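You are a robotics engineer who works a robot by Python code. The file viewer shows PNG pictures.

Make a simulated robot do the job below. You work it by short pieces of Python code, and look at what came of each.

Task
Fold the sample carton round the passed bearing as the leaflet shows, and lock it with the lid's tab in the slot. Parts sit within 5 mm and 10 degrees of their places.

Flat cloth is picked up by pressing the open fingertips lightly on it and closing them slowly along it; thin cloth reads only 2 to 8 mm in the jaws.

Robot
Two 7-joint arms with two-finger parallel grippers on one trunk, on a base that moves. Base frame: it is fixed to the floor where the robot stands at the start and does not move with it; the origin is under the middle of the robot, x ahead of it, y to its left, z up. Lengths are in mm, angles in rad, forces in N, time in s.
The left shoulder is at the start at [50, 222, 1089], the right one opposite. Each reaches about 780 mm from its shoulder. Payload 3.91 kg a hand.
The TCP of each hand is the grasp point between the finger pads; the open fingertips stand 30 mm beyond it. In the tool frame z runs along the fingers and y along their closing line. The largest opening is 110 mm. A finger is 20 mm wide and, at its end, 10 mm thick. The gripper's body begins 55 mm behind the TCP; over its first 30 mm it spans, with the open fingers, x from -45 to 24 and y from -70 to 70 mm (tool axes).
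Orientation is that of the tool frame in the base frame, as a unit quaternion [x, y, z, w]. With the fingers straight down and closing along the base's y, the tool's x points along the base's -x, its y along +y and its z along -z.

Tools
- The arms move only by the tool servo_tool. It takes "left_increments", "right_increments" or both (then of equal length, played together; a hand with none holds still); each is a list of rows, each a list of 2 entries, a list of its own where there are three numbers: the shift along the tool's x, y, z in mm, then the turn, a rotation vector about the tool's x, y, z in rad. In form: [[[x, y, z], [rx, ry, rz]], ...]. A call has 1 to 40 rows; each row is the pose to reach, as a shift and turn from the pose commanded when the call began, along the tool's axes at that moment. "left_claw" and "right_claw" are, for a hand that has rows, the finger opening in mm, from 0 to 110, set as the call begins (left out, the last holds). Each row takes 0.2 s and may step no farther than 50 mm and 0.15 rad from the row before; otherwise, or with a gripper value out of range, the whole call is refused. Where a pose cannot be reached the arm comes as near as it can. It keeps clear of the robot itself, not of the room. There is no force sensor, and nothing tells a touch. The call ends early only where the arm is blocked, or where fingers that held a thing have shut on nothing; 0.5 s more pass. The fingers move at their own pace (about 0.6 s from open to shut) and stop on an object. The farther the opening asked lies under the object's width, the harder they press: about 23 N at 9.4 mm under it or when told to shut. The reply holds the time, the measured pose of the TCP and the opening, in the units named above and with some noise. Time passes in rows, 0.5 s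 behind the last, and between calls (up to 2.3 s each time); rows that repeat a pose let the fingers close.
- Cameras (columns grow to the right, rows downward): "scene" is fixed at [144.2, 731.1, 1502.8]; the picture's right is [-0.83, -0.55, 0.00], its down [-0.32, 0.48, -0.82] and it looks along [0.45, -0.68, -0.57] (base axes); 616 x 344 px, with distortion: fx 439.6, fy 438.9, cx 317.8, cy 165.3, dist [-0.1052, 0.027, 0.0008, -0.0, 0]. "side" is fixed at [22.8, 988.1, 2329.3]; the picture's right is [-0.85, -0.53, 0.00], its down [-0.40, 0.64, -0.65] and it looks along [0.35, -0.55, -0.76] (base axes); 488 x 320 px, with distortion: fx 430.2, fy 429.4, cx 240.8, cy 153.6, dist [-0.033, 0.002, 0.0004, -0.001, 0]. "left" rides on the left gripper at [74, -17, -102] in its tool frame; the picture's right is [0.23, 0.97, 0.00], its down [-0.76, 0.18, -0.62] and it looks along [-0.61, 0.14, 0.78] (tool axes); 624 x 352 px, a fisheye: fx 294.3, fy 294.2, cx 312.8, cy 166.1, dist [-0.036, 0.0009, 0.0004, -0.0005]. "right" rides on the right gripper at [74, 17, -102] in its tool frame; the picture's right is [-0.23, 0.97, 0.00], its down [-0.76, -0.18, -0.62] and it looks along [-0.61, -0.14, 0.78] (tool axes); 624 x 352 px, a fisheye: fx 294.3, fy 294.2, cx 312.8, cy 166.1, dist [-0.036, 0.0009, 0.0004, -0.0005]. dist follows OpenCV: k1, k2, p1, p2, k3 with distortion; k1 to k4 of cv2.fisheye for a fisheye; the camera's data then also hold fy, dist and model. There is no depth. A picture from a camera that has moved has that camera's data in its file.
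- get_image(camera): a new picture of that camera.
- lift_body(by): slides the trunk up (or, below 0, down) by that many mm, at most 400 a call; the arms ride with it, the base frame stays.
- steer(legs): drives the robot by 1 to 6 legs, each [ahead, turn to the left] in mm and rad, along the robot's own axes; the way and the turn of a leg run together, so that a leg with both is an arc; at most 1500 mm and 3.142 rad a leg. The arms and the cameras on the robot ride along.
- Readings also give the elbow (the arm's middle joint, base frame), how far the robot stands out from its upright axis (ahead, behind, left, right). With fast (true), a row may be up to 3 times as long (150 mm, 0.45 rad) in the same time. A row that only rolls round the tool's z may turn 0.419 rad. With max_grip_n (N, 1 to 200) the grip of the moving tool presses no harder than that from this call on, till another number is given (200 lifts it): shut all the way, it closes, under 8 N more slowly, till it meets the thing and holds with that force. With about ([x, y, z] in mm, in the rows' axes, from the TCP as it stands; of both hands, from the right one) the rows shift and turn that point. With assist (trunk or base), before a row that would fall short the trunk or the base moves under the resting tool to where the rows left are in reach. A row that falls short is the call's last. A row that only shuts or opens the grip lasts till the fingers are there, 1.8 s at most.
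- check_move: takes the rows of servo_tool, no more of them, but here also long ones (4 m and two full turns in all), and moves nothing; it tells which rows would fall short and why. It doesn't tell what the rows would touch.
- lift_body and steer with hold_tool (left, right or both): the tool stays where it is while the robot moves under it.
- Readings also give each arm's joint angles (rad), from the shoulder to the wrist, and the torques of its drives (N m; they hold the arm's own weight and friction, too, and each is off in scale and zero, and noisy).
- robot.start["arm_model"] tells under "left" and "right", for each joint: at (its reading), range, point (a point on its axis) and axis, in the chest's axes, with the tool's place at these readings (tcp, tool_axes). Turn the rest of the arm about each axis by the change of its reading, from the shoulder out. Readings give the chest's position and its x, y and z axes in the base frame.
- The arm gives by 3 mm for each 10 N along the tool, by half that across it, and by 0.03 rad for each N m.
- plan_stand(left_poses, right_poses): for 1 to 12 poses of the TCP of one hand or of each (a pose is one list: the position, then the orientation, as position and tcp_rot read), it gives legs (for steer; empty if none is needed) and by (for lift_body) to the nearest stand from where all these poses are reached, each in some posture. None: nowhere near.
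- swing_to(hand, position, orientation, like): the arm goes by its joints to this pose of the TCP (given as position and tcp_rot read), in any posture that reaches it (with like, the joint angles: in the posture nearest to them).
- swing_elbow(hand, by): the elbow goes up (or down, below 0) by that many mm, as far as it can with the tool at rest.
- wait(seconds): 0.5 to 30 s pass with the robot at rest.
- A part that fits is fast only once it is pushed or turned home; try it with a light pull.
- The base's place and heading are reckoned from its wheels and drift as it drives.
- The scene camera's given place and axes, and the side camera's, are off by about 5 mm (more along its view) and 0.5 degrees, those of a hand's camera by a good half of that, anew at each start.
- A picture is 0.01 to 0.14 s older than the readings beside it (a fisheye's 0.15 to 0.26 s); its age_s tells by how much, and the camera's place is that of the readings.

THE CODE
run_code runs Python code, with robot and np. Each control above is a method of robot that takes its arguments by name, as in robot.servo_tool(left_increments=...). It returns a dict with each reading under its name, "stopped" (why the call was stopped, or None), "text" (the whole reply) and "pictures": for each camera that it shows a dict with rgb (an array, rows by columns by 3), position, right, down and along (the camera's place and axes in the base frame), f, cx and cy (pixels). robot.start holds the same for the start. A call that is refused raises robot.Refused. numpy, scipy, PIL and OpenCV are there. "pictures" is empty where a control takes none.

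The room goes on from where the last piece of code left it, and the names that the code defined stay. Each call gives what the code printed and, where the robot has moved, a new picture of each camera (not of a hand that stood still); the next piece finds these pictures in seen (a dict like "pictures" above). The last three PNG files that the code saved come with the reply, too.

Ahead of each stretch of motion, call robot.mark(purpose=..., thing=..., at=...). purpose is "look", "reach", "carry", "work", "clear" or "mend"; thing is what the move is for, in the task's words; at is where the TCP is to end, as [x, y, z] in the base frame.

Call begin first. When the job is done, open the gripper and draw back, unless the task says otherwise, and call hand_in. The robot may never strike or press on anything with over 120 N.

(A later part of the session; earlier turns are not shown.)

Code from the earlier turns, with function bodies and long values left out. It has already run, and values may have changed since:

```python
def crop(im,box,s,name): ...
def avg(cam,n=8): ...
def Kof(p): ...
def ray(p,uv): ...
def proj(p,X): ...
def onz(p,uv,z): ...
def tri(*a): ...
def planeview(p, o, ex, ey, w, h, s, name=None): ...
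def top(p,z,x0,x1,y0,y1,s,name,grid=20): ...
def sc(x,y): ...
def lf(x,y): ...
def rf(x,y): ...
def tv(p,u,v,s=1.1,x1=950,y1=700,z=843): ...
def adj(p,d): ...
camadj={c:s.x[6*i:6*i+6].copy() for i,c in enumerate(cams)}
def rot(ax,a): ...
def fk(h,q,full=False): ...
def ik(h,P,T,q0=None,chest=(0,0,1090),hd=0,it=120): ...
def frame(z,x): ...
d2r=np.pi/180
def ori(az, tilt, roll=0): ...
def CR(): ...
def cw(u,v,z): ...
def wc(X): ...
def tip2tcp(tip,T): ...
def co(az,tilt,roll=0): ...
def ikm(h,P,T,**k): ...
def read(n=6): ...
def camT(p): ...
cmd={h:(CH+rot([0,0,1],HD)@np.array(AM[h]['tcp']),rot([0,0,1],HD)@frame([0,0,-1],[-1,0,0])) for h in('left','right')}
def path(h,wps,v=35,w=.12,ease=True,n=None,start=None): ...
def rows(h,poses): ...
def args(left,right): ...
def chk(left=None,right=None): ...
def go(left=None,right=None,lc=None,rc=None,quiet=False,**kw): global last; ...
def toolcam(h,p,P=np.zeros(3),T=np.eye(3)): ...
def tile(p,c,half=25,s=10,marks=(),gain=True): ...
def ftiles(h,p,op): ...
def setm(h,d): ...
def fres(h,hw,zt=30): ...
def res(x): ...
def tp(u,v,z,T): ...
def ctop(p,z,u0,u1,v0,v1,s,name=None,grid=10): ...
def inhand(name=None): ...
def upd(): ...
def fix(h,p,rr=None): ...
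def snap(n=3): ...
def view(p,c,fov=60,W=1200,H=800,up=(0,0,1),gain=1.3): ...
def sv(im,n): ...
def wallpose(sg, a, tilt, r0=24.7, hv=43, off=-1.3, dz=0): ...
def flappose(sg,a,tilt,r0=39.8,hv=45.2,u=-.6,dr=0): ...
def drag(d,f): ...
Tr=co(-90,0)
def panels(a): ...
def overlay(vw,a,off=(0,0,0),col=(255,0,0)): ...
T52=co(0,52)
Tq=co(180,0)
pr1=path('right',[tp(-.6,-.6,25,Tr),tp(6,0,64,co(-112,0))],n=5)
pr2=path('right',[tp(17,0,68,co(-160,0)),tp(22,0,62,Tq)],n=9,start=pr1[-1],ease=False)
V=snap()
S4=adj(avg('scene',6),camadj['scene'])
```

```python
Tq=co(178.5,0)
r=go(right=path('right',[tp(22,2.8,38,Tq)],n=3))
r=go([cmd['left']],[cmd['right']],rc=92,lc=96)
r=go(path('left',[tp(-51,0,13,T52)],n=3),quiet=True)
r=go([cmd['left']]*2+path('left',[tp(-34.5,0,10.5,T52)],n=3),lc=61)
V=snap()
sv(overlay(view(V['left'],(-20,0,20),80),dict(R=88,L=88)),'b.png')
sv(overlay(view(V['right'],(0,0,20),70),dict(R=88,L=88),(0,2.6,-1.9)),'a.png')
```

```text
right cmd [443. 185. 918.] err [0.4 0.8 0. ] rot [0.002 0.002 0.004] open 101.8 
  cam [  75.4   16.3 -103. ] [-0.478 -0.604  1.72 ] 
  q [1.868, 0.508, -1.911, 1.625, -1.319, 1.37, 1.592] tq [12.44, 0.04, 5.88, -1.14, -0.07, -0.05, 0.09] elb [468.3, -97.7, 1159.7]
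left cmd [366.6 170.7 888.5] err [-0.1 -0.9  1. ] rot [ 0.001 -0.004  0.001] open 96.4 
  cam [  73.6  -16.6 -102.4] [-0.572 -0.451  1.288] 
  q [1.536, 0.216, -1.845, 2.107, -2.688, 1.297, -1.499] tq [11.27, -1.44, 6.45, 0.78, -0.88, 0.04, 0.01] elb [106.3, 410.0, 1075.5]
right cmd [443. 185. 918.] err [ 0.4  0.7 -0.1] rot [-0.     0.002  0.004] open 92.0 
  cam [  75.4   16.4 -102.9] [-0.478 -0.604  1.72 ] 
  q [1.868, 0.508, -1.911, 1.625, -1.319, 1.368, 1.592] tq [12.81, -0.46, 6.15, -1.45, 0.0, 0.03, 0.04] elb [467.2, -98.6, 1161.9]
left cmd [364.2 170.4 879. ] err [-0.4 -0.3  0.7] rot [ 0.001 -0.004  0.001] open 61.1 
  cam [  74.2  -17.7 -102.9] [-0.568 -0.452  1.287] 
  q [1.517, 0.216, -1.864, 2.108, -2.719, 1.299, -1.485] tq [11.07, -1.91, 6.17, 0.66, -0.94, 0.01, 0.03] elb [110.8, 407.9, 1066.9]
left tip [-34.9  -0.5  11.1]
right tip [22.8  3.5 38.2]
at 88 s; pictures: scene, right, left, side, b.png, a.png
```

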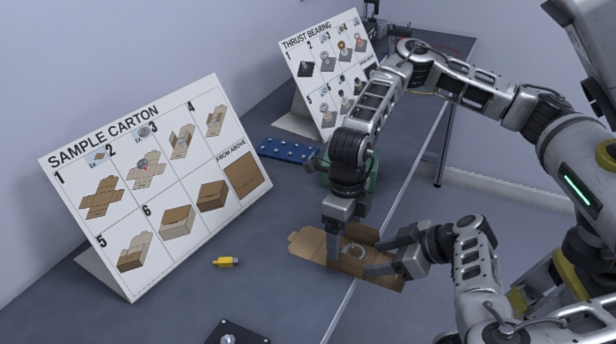

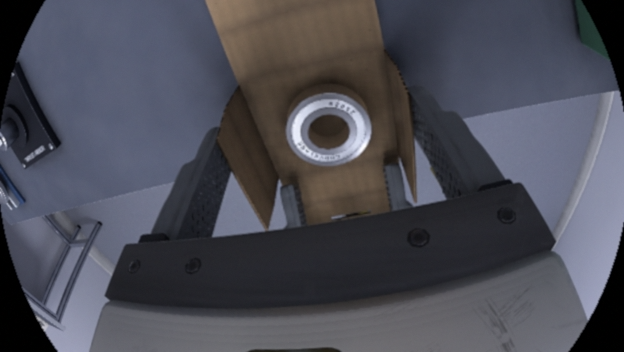

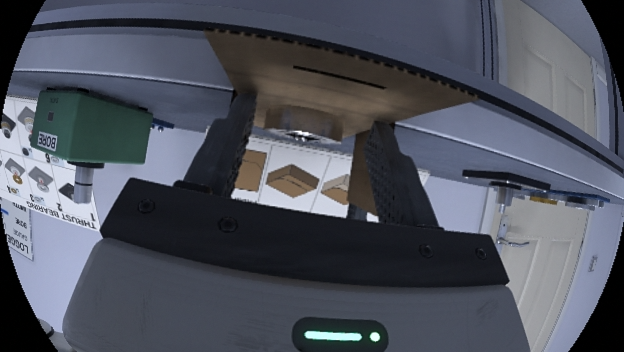

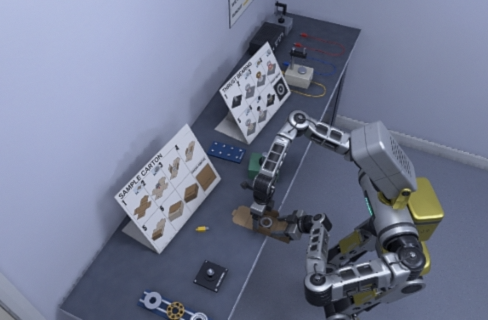

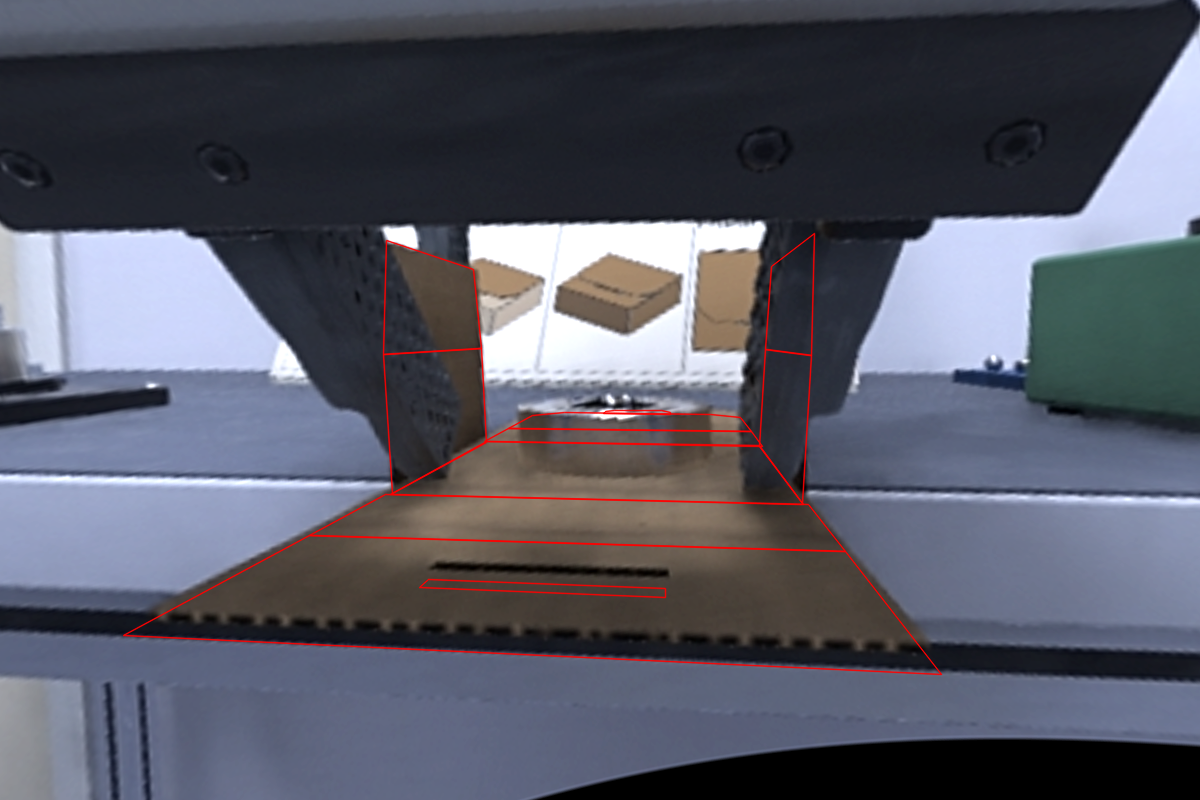

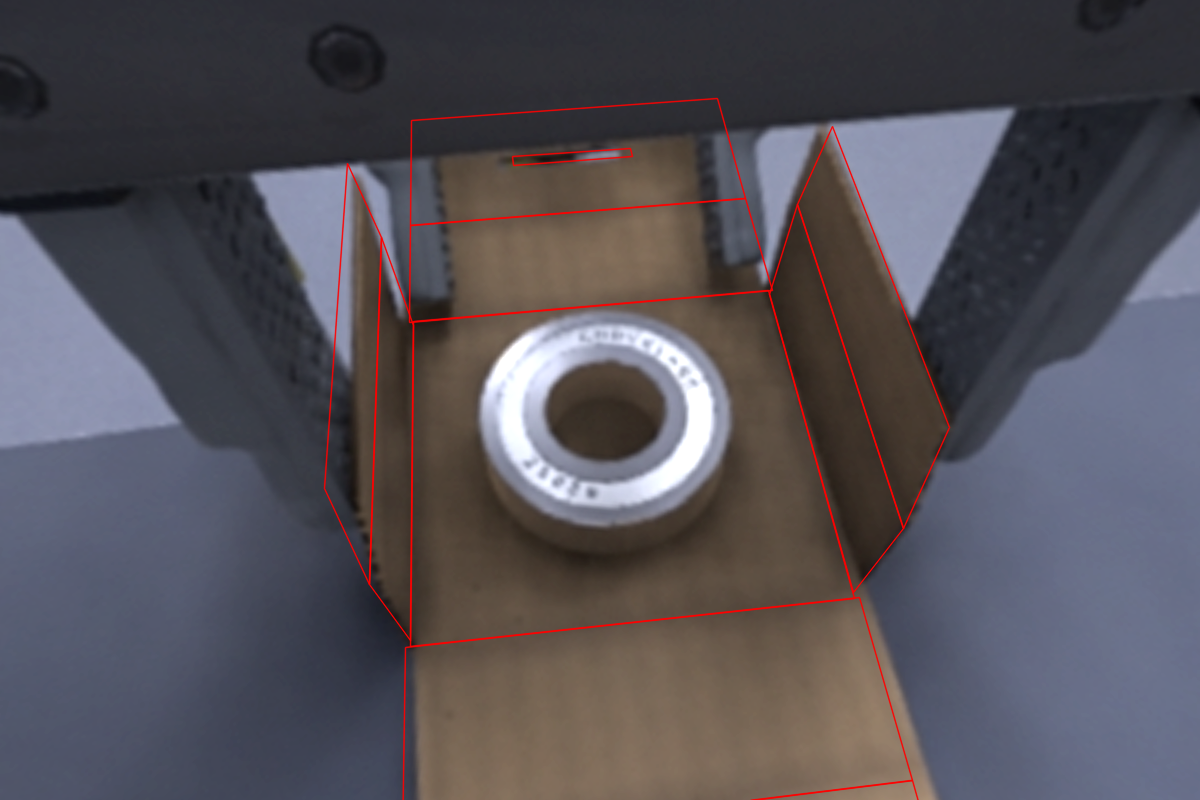

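```python
robot.mark(purpose='work',thing="carton's side flaps",at=list(tp(22,2.2,32,Tq)[0]))
r=go(right=[tp(22,2.2,39,Tq)]*2,rc=62)
V=snap()
sv(overlay(view(V['left'],(-20,0,20),80),dict(R=95,L=95,Rf=50,Lf=50)),'b.png')
sv(overlay(view(V['right'],(0,0,20),70),dict(R=95,L=95,Rf=50,Lf=50),(0,3,-.9)),'a.png')
```

```text
right cmd [443.1 184.4 919. ] err [-0.2 -0.7  0.2] rot [ 0.002  0.    -0.004] open 61.9 
  cam [  74.4   16.9 -103. ] [-0.474 -0.603  1.725] 
  q [1.869, 0.51, -1.911, 1.63, -1.319, 1.37, 1.599] tq [11.74, -0.36, 5.18, -1.3, -0.12, -0.05, 0.19] elb [467.2, -98.6, 1161.9]
left tip [-34.7  -0.3  10.7]
right tip [22.2  1.9 39.3]
at 89 s; pictures: scene, right, side, b.png, a.png
```

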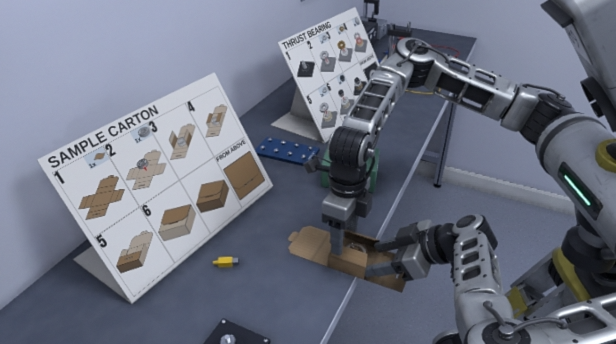

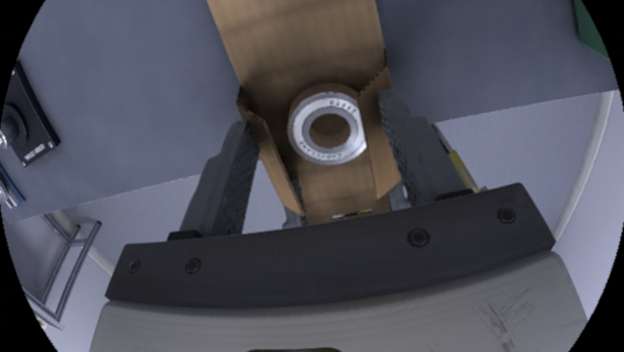

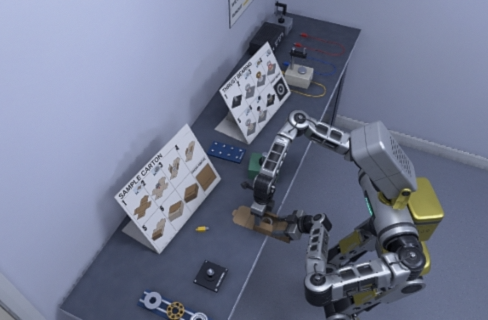

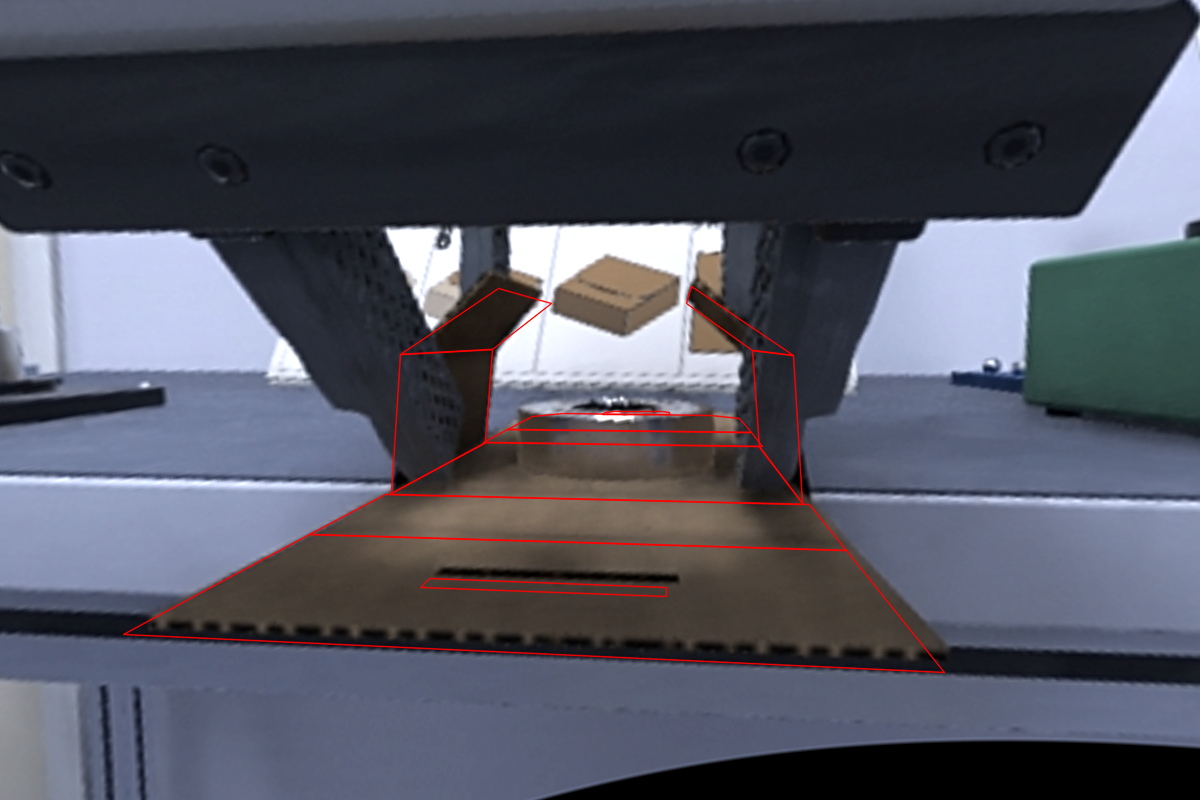

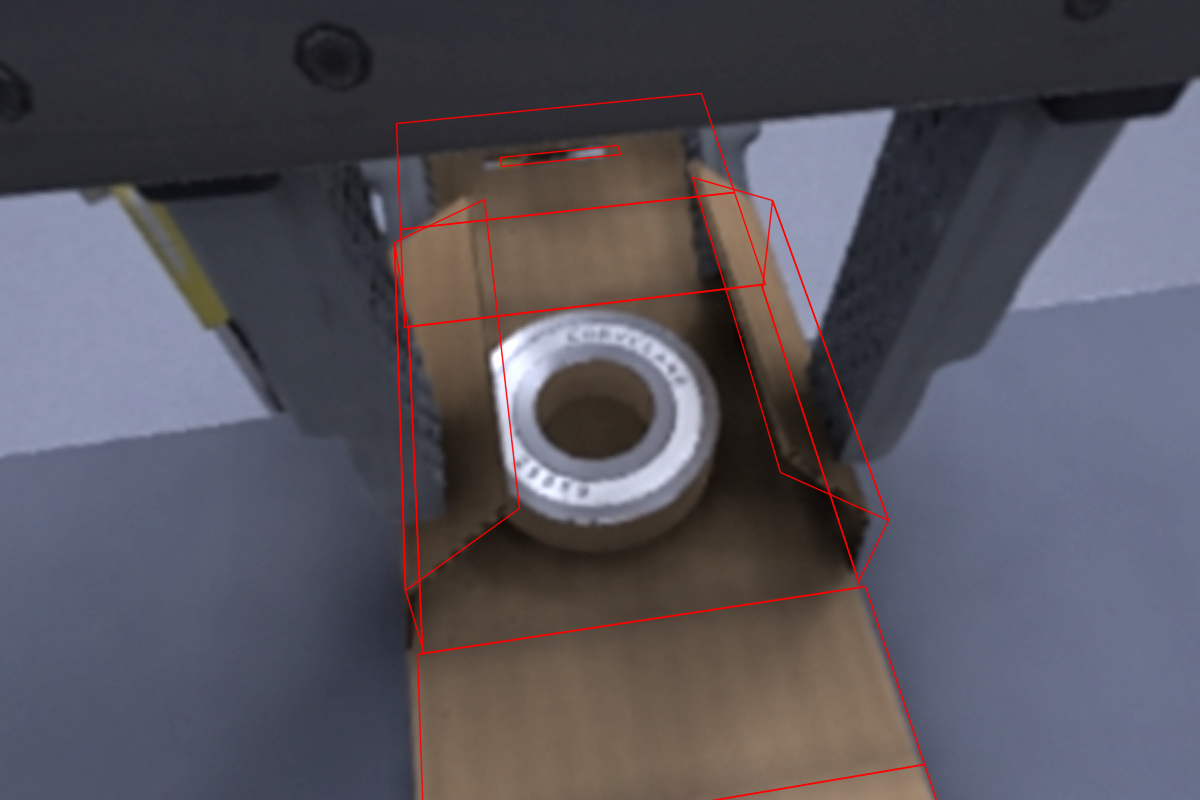

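```python
r=go(right=[tp(22,2.2,z,Tq) for z in(37,34.5,32.5,31.7)])
V=snap()
sv(overlay(view(V['left'],(-20,0,20),80),dict(R=90,L=90,Rf=90,Lf=90)),'b.png')
sv(overlay(view(V['right'],(0,0,20),70),dict(R=90,L=90,Rf=90,Lf=90),(0,1.5,0)),'a.png')
```

```text
right cmd [443.1 184.4 911.7] err [0.6 0.1 2.1] rot [ 0.002  0.    -0.006] open 60.7 
  cam [  74.4   17.5 -105.8] [-0.475 -0.602  1.727] 
  q [1.861, 0.51, -1.916, 1.63, -1.328, 1.36, 1.604] tq [10.66, -0.82, 4.73, -1.14, -0.03, 0.01, 0.07] elb [465.8, -99.6, 1158.8]
left tip [-35.1  -0.2  10.9]
right tip [22.8  2.1 34.2]
at 91 s; pictures: scene, right, side, b.png, a.png
```

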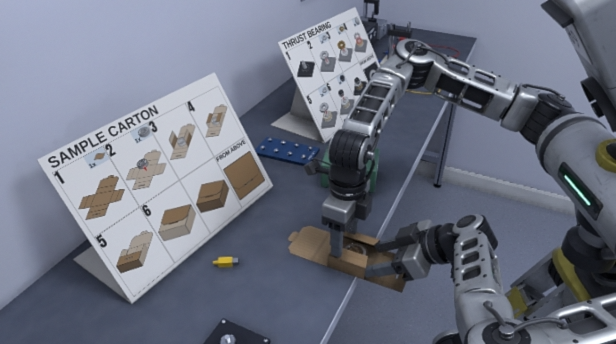

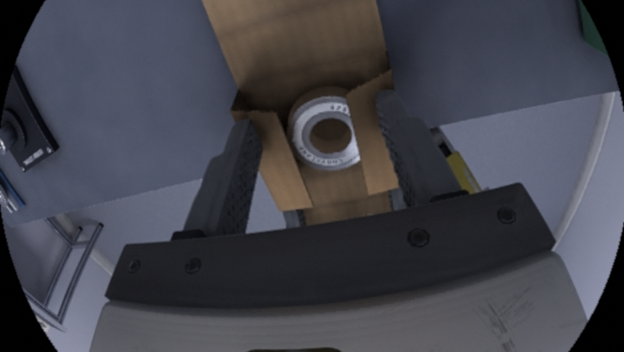

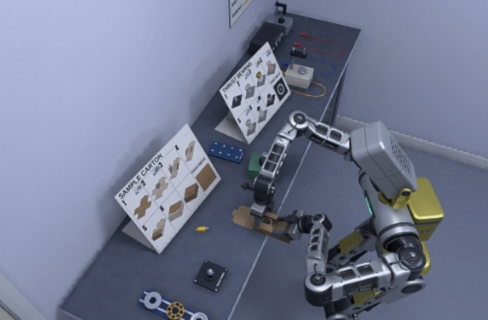

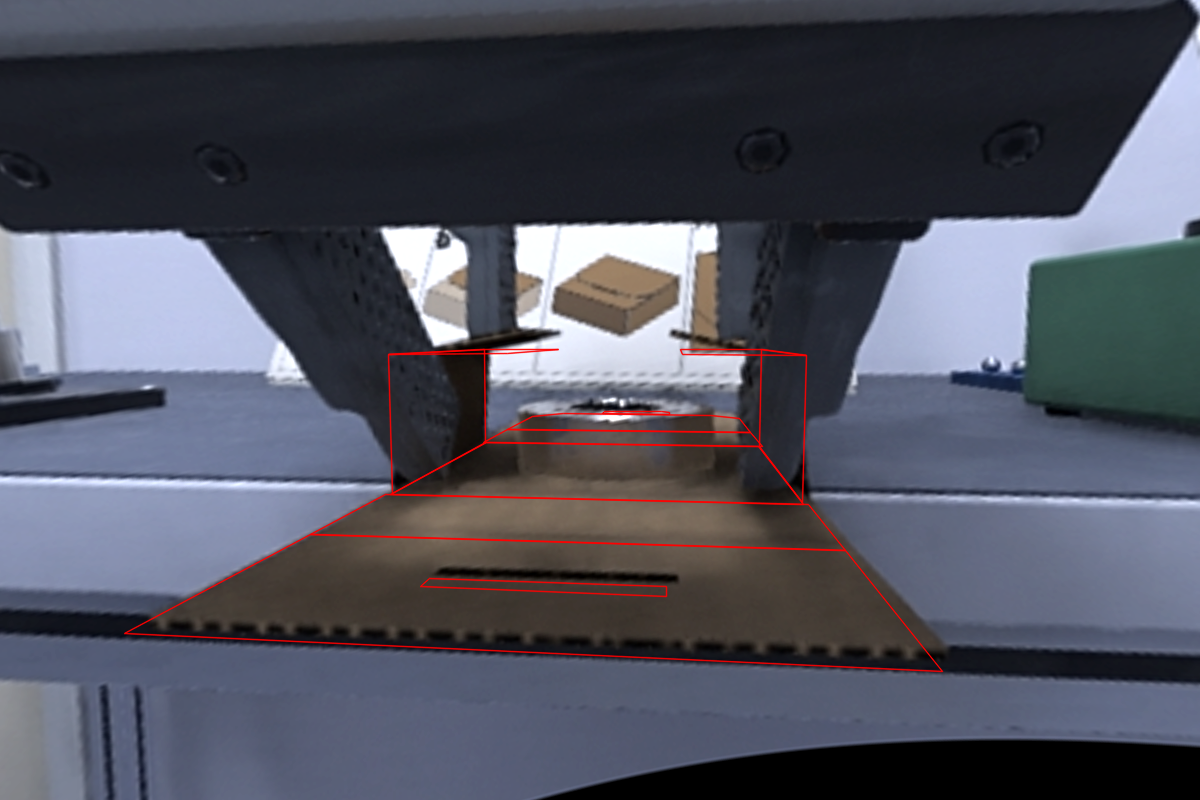

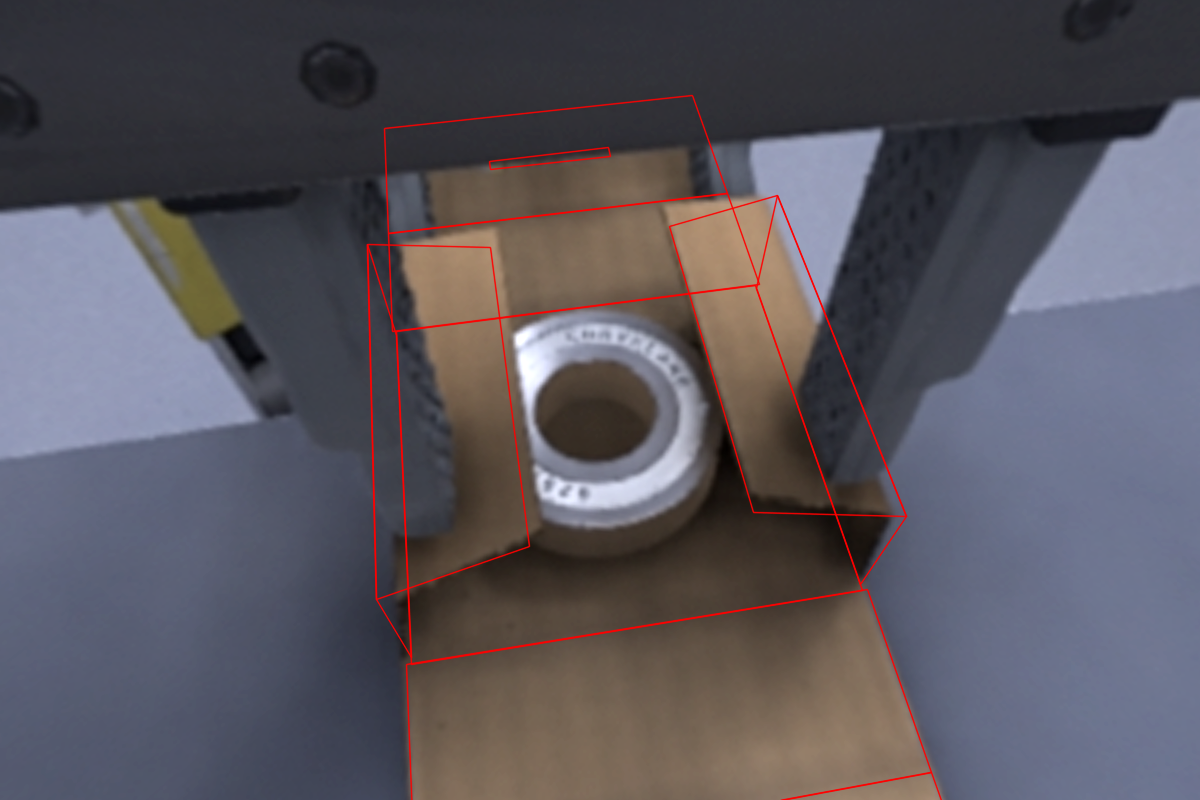

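```python
r=go([cmd['left']],[tp(22,1.8,31,Tq)],lc=65,rc=66)
T48=co(0,48)
def corner(u,z,which,tilt,v=0):
    # which=+1 upper corner of the fingertip, -1 lower corner
    return tp(u-which*10*np.cos(tilt*d2r),v,z-which*10*np.sin(tilt*d2r),co(0,tilt))
pl=path('left',[tp(-60,0,15,T52),tp(-112,0,16,co(0,49)),tp(-128,0,2,T48),tp(-127,0,-17,T48),tp(-109,0,-25,T48)],v=22)
chk(pl)
robot.mark(purpose='reach',thing="carton's front wall and flap",at=list(pl[-1][0]))
r=go(pl)
V=snap()
print(r['right_joint torques'])
sv(overlay(view(V['left'],(-20,0,20),70),dict(R=90,L=90,Rf=90,Lf=90)),'b.png')
sv(overlay(view(V['right'],(0,0,20),70),dict(R=90,L=90,Rf=90,Lf=90),(0,1.5,0)),'a.png')
```

```text
left cmd [364.2 170.4 879. ] err [-0.8 -0.1  0.6] rot [ 0.001 -0.004  0.001] open 65.3 
  cam [  74.7  -17.5 -103. ] [-0.569 -0.453  1.287] 
  q [1.517, 0.216, -1.866, 2.108, -2.721, 1.299, -1.485] tq [11.18, -1.13, 6.21, 1.03, -0.89, 0.02, 0.03] elb [109.5, 408.1, 1069.3]
right cmd [443.1 184.  911. ] err [ 0.1 -0.6  0.5] rot [ 0.004 -0.002 -0.006] open 65.7 
  cam [  74.6   17.5 -103.8] [-0.472 -0.606  1.725] 
  q [1.857, 0.511, -1.916, 1.634, -1.332, 1.356, 1.606] tq [11.04, -0.7, 4.99, -1.18, -0.02, 0.0, 0.1] elb [465.9, -98.5, 1157.2]
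every row is in reach
left cmd [291.8 159.6 845.1] err [-0.4  0.3 -0.4] rot [-0.001 -0.003 -0.002] open 65.3 
  cam [  75.1  -16.8 -102.3] [-0.566 -0.454  1.287] 
  q [1.45, 0.251, -1.97, 2.302, -2.805, 1.433, -1.379] tq [10.2, -1.05, 5.63, 1.91, -0.85, 0.07, -0.01] elb [101.3, 413.6, 1044.0]
left tip [-109.4    0.   -25.5]
right tip [22.4  1.6 31.5]
[11.38, -0.48, 5.19, -1.12, 0.02, 0.05, 0.06]
at 94 s; pictures: scene, right, left, side, b.png, a.png
```

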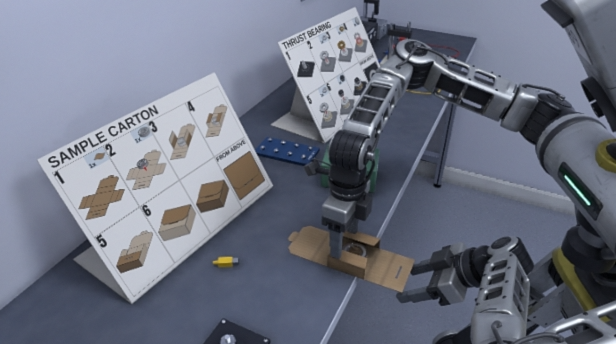

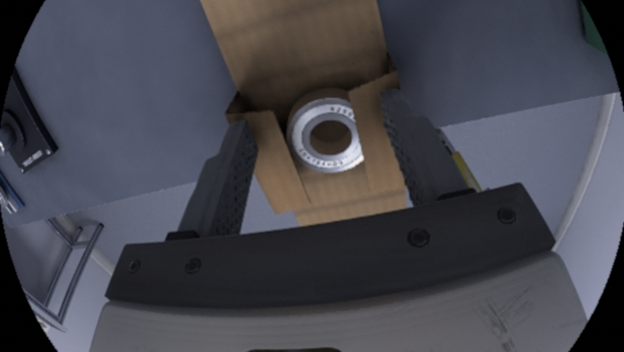

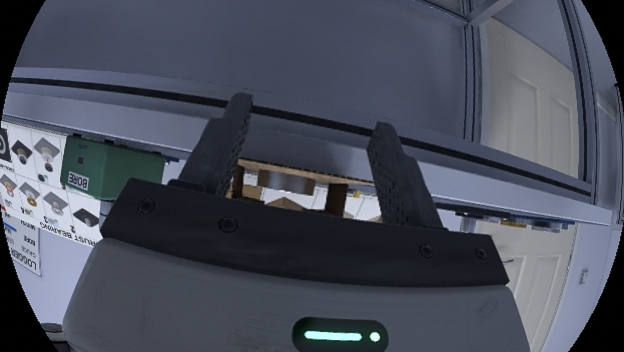

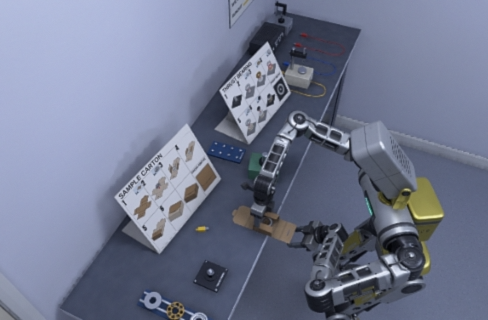

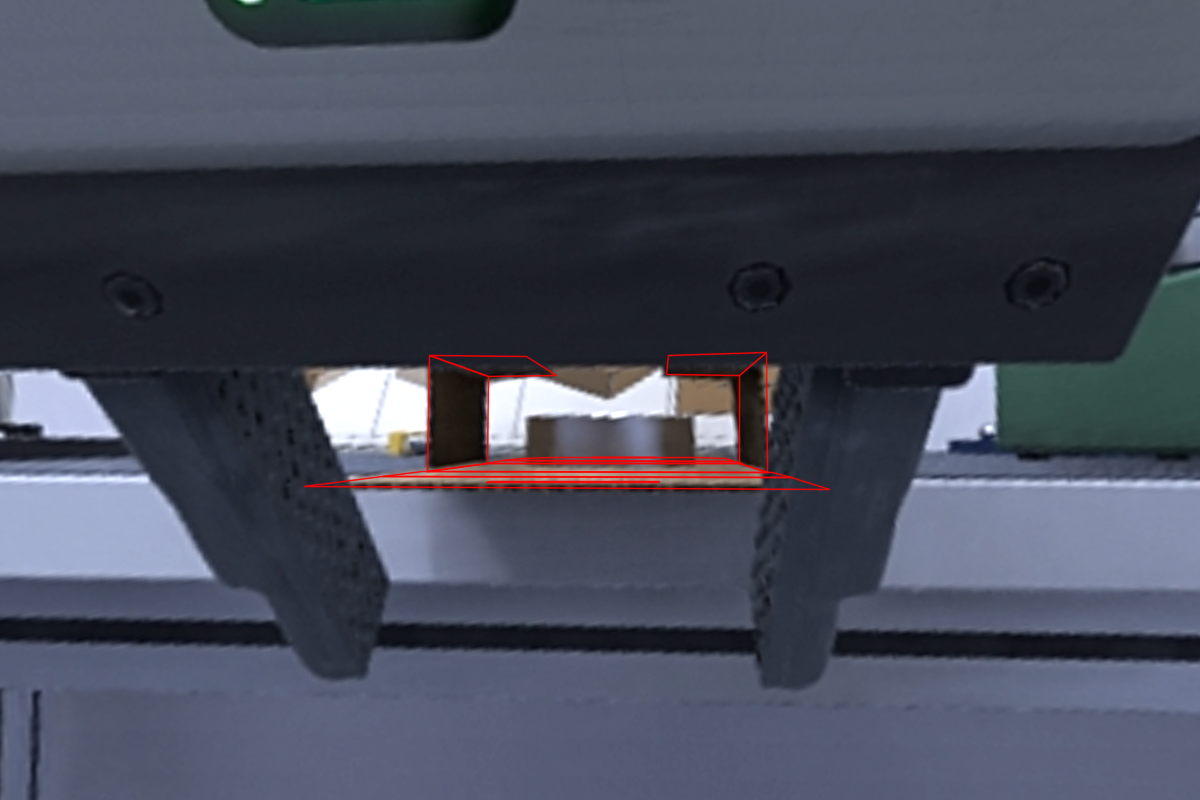

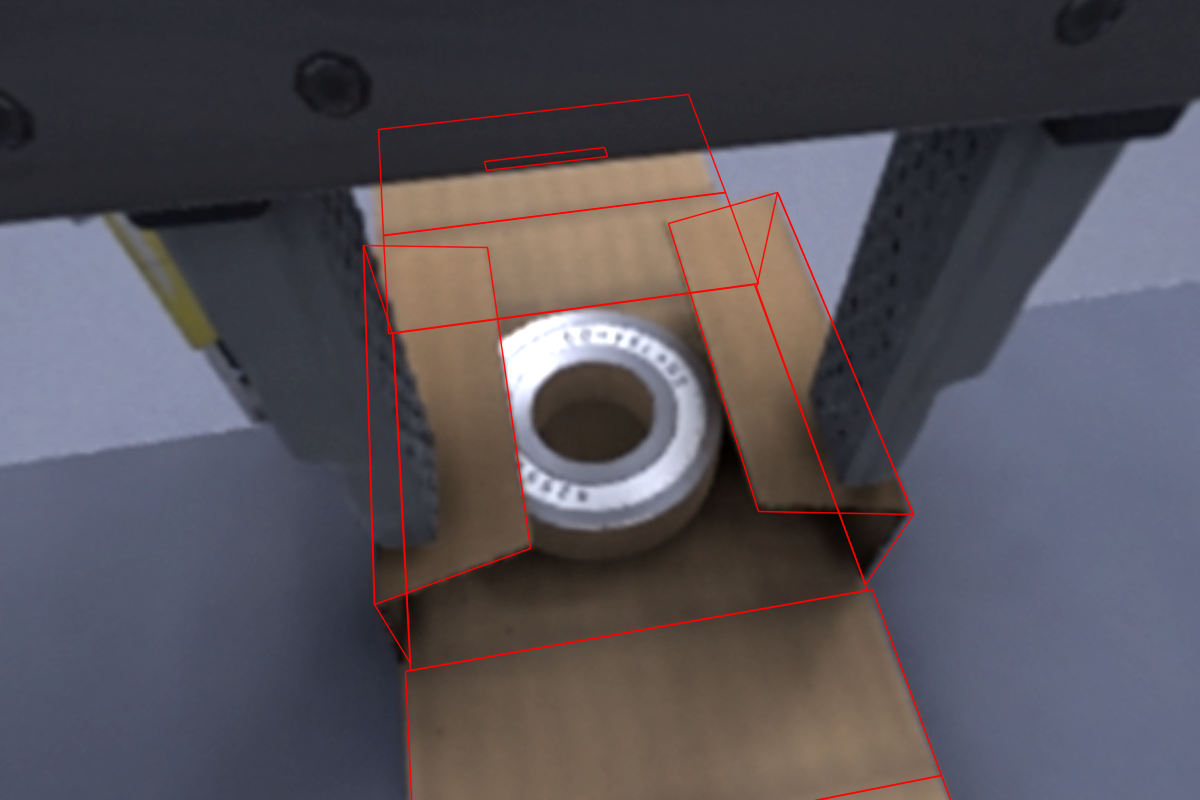

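```python
wp=[]
for a,rr_ in((0,60),(15,59),(30,59),(45,60),(60,62),(75,64),(88,66)):
    wp.append(corner(-40-rr_*np.cos(a*d2r),rr_*np.sin(a*d2r),1,48))
for f in(15,30,42):
    wp.append(corner(-40+36*np.sin(f*d2r)-.75*np.cos(f*d2r),33.2+36*np.cos(f*d2r)+.75*np.sin(f*d2r),1,48))
pl=path('left',wp,v=11);print(len(pl));chk(pl)
robot.mark(purpose='work',thing="carton's front wall and flap",at=list(corner(-18,34,-1,48)[0]))
r=go(pl)
V=snap()
print(r['right_joint torques'])
AN=dict(R=90,L=90,Rf=90,Lf=90,F=90,Ff=42)
sv(overlay(view(V['left'],(-20,0,40),70),AN),'b.png')
sv(overlay(view(V['right'],(0,0,20),70),AN,(0,1.5,0)),'a.png')
```

```text
17
every row is in reach
left cmd [376.7 172.3 923.1] err [-1.9 -0.1  0.7] rot [ 0.    -0.003 -0.001] open 65.3 
  cam [  75.1  -16.5 -102.9] [-0.568 -0.457  1.288] 
  q [1.62, 0.216, -1.747, 2.073, -2.466, 1.279, -1.602] tq [11.01, -0.29, 6.16, -0.4, -0.71, -0.06, -0.04] elb [108.9, 409.6, 1100.6]
left tip [-24.7   0.   53.6]
right tip [22.4  1.6 31.3]
[11.39, -0.36, 5.2, -1.01, 0.07, 0.05, 0.04]
at 98 s; pictures: scene, left, side, b.png, a.png
```

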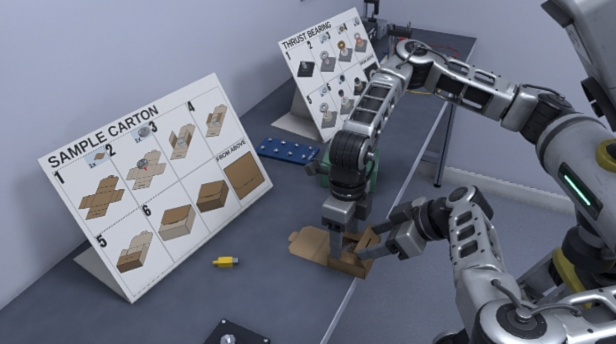

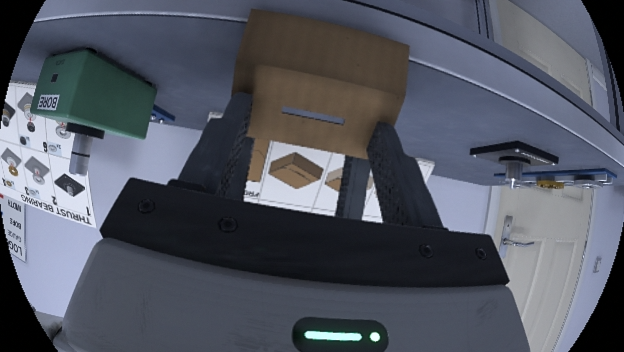

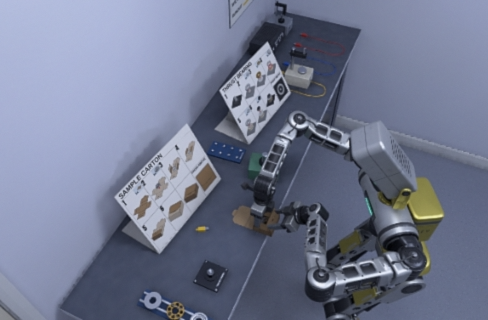

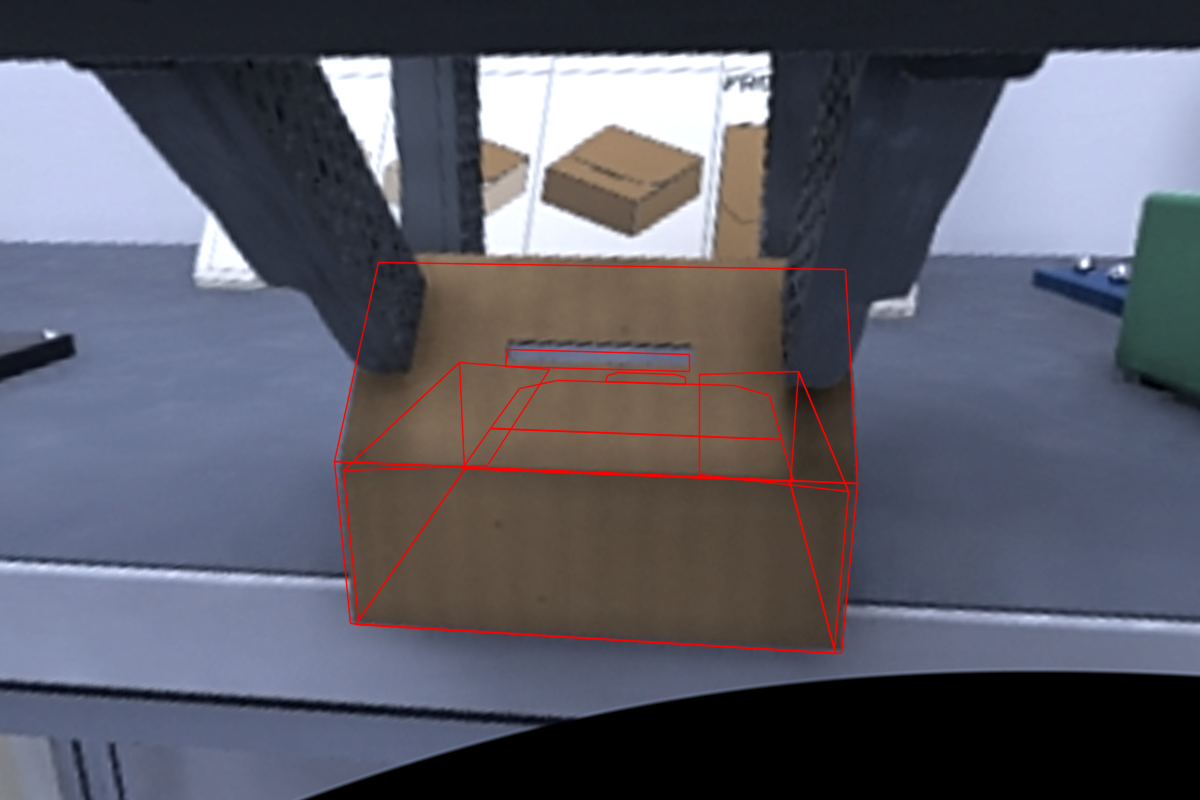

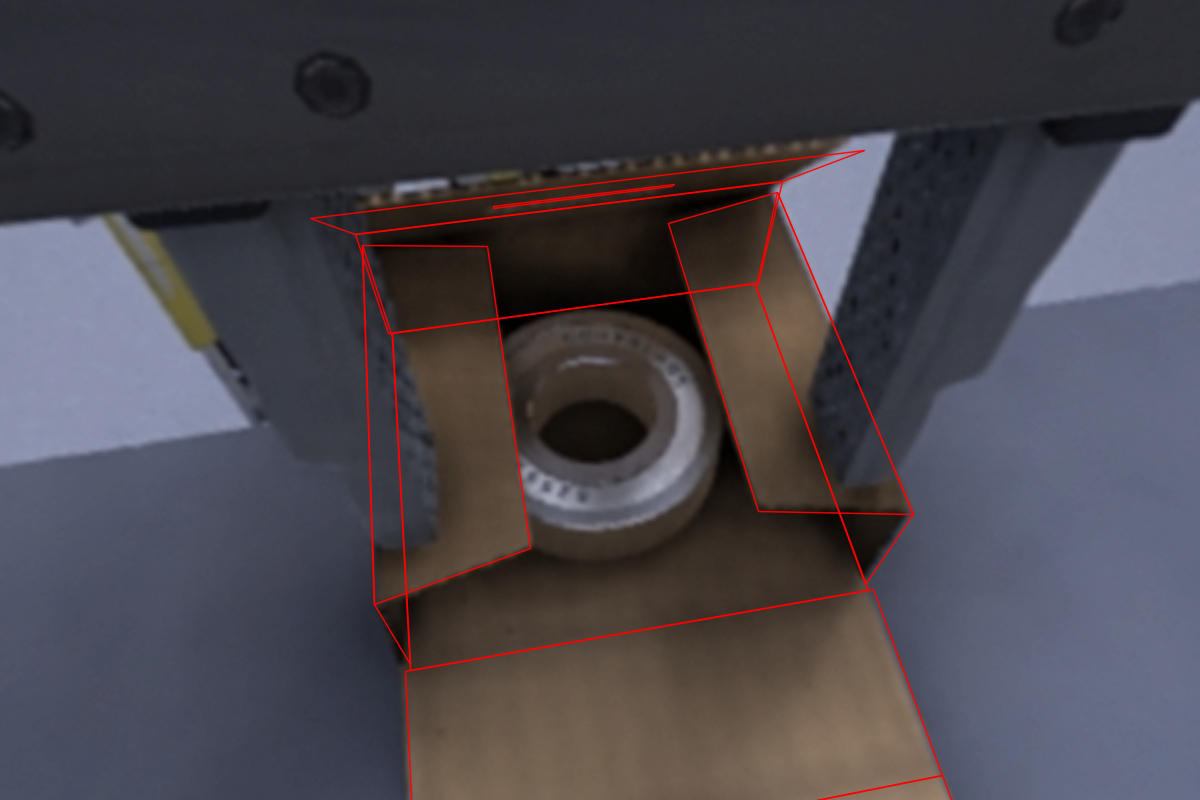

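```python
wp=[]
for f,rr_ in((52,16.3),(64,16.8),(76,17),(85,17.2),(90,17.2)):
    wp.append(corner(-39.3+rr_*np.sin(f*d2r)-.75*np.cos(f*d2r),32.7+rr_*np.cos(f*d2r)+.75*np.sin(f*d2r),-1,48))
r=go(wp)
V=snap()
AN=dict(R=90,L=90,Rf=90,Lf=90,F=90,Ff=90)
sv(overlay(view(V['left'],(-20,0,40),70),AN),'b.png')
sv(overlay(view(V['right'],(0,0,20),70),AN,(0,1.5,0)),'a.png')
```

```text
left cmd [384.4 173.4 911. ] err [-1.   0.2  0.7] rot [-0.    -0.003  0.   ] open 65.3 
  cam [  73.9  -17.2 -102.8] [-0.57  -0.455  1.288] 
  q [1.597, 0.202, -1.768, 2.033, -2.492, 1.255, -1.606] tq [11.13, -0.78, 5.72, -0.08, -0.74, 0.08, 0.07] elb [112.0, 407.1, 1091.5]
left tip [-16.    0.   41.7]
right tip [22.6  2.2 32.2]
at 99 s; pictures: scene, left, side, b.png, a.png
```

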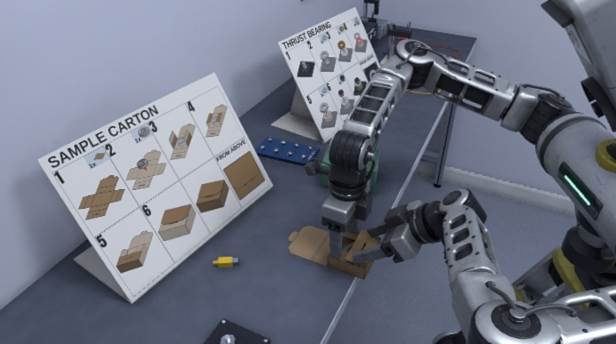

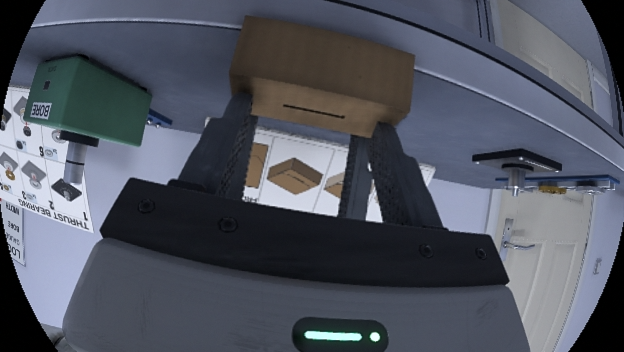

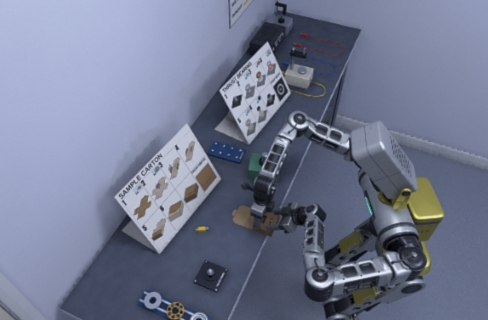

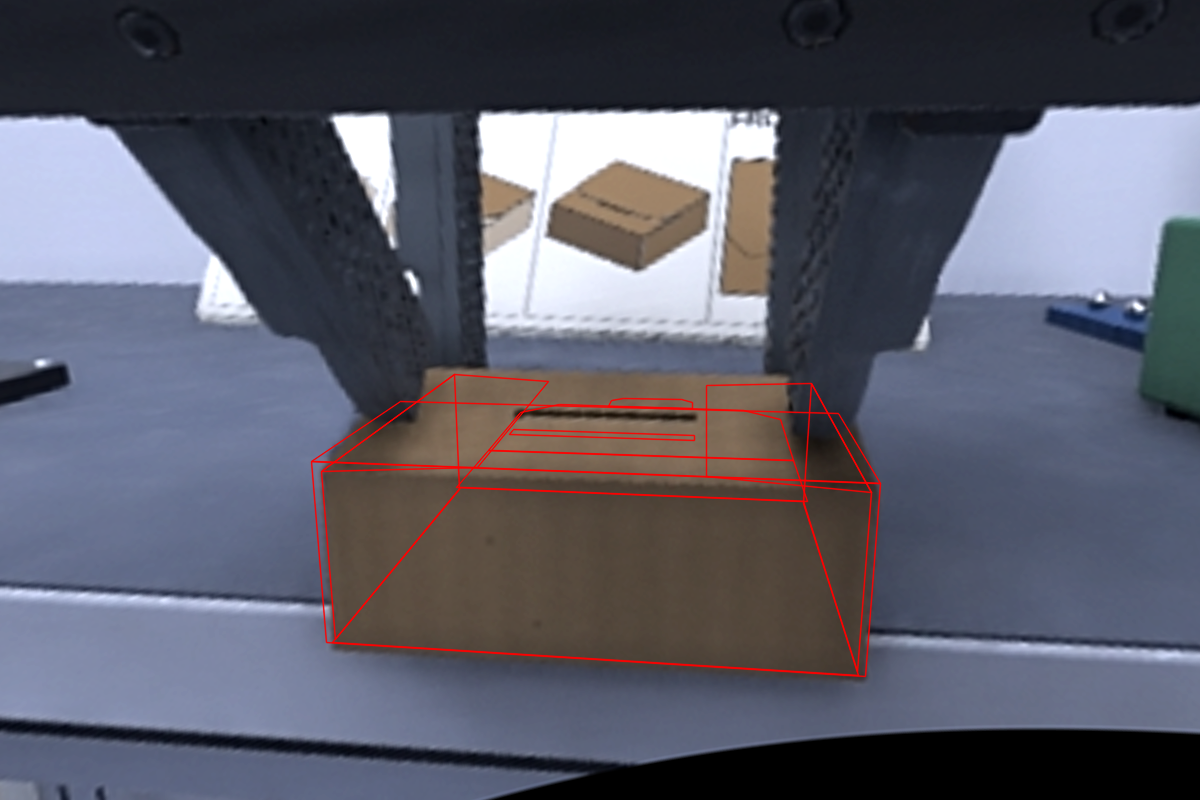

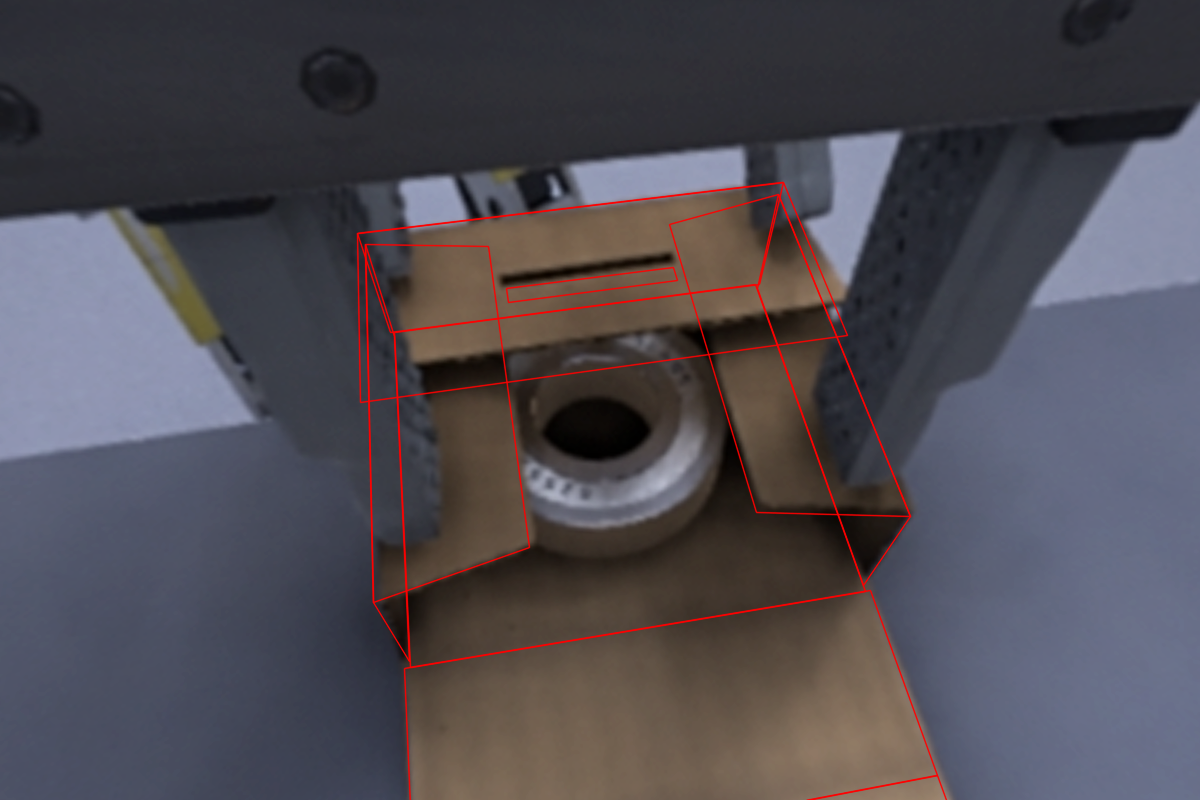

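```python
pl=[corner(-22.1,32,-1,48)]
pr=[cmd['right'],tp(22,1.8,37,Tq),tp(17,1.8,41,Tq),tp(7,1.8,41,Tq),tp(5,1.8,37,Tq),tp(5,1.8,33.5,Tq),tp(5,1.8,31.8,Tq)]
chk(pl,pr)
r=go(pl,pr)
V=snap()
sv(overlay(view(V['left'],(-20,0,40),70),AN),'b.png')
sv(overlay(view(V['right'],(0,0,20),70),AN,(0,1.5,0)),'a.png')
```

```text
every row is in reach
left cmd [384.4 173.4 909.5] err [-1.2  1.3  1.7] rot [ 0.002 -0.002  0.001] open 65.3 
  cam [  75.4  -16.4 -104.2] [-0.569 -0.453  1.286] 
  q [1.593, 0.202, -1.77, 2.033, -2.496, 1.255, -1.604] tq [11.3, -1.39, 6.43, 0.25, -0.83, -0.11, 0.01] elb [110.6, 405.1, 1088.8]
right cmd [426.3 181.5 911.8] err [ 1.  -1.   0.5] rot [ 0.002 -0.004 -0.004] open 65.7 
  cam [  73.5   17.3 -103.6] [-0.472 -0.604  1.727] 
  q [1.866, 0.511, -1.913, 1.693, -1.337, 1.351, 1.663] tq [10.38, -0.93, 4.9, -1.23, 0.0, -0.15, 0.02] elb [467.3, -98.6, 1161.4]
left tip [-16.8   1.1  40.8]
right tip [ 5.7  1.2 32.5]
at 100 s; pictures: scene, right, side, b.png, a.png
```

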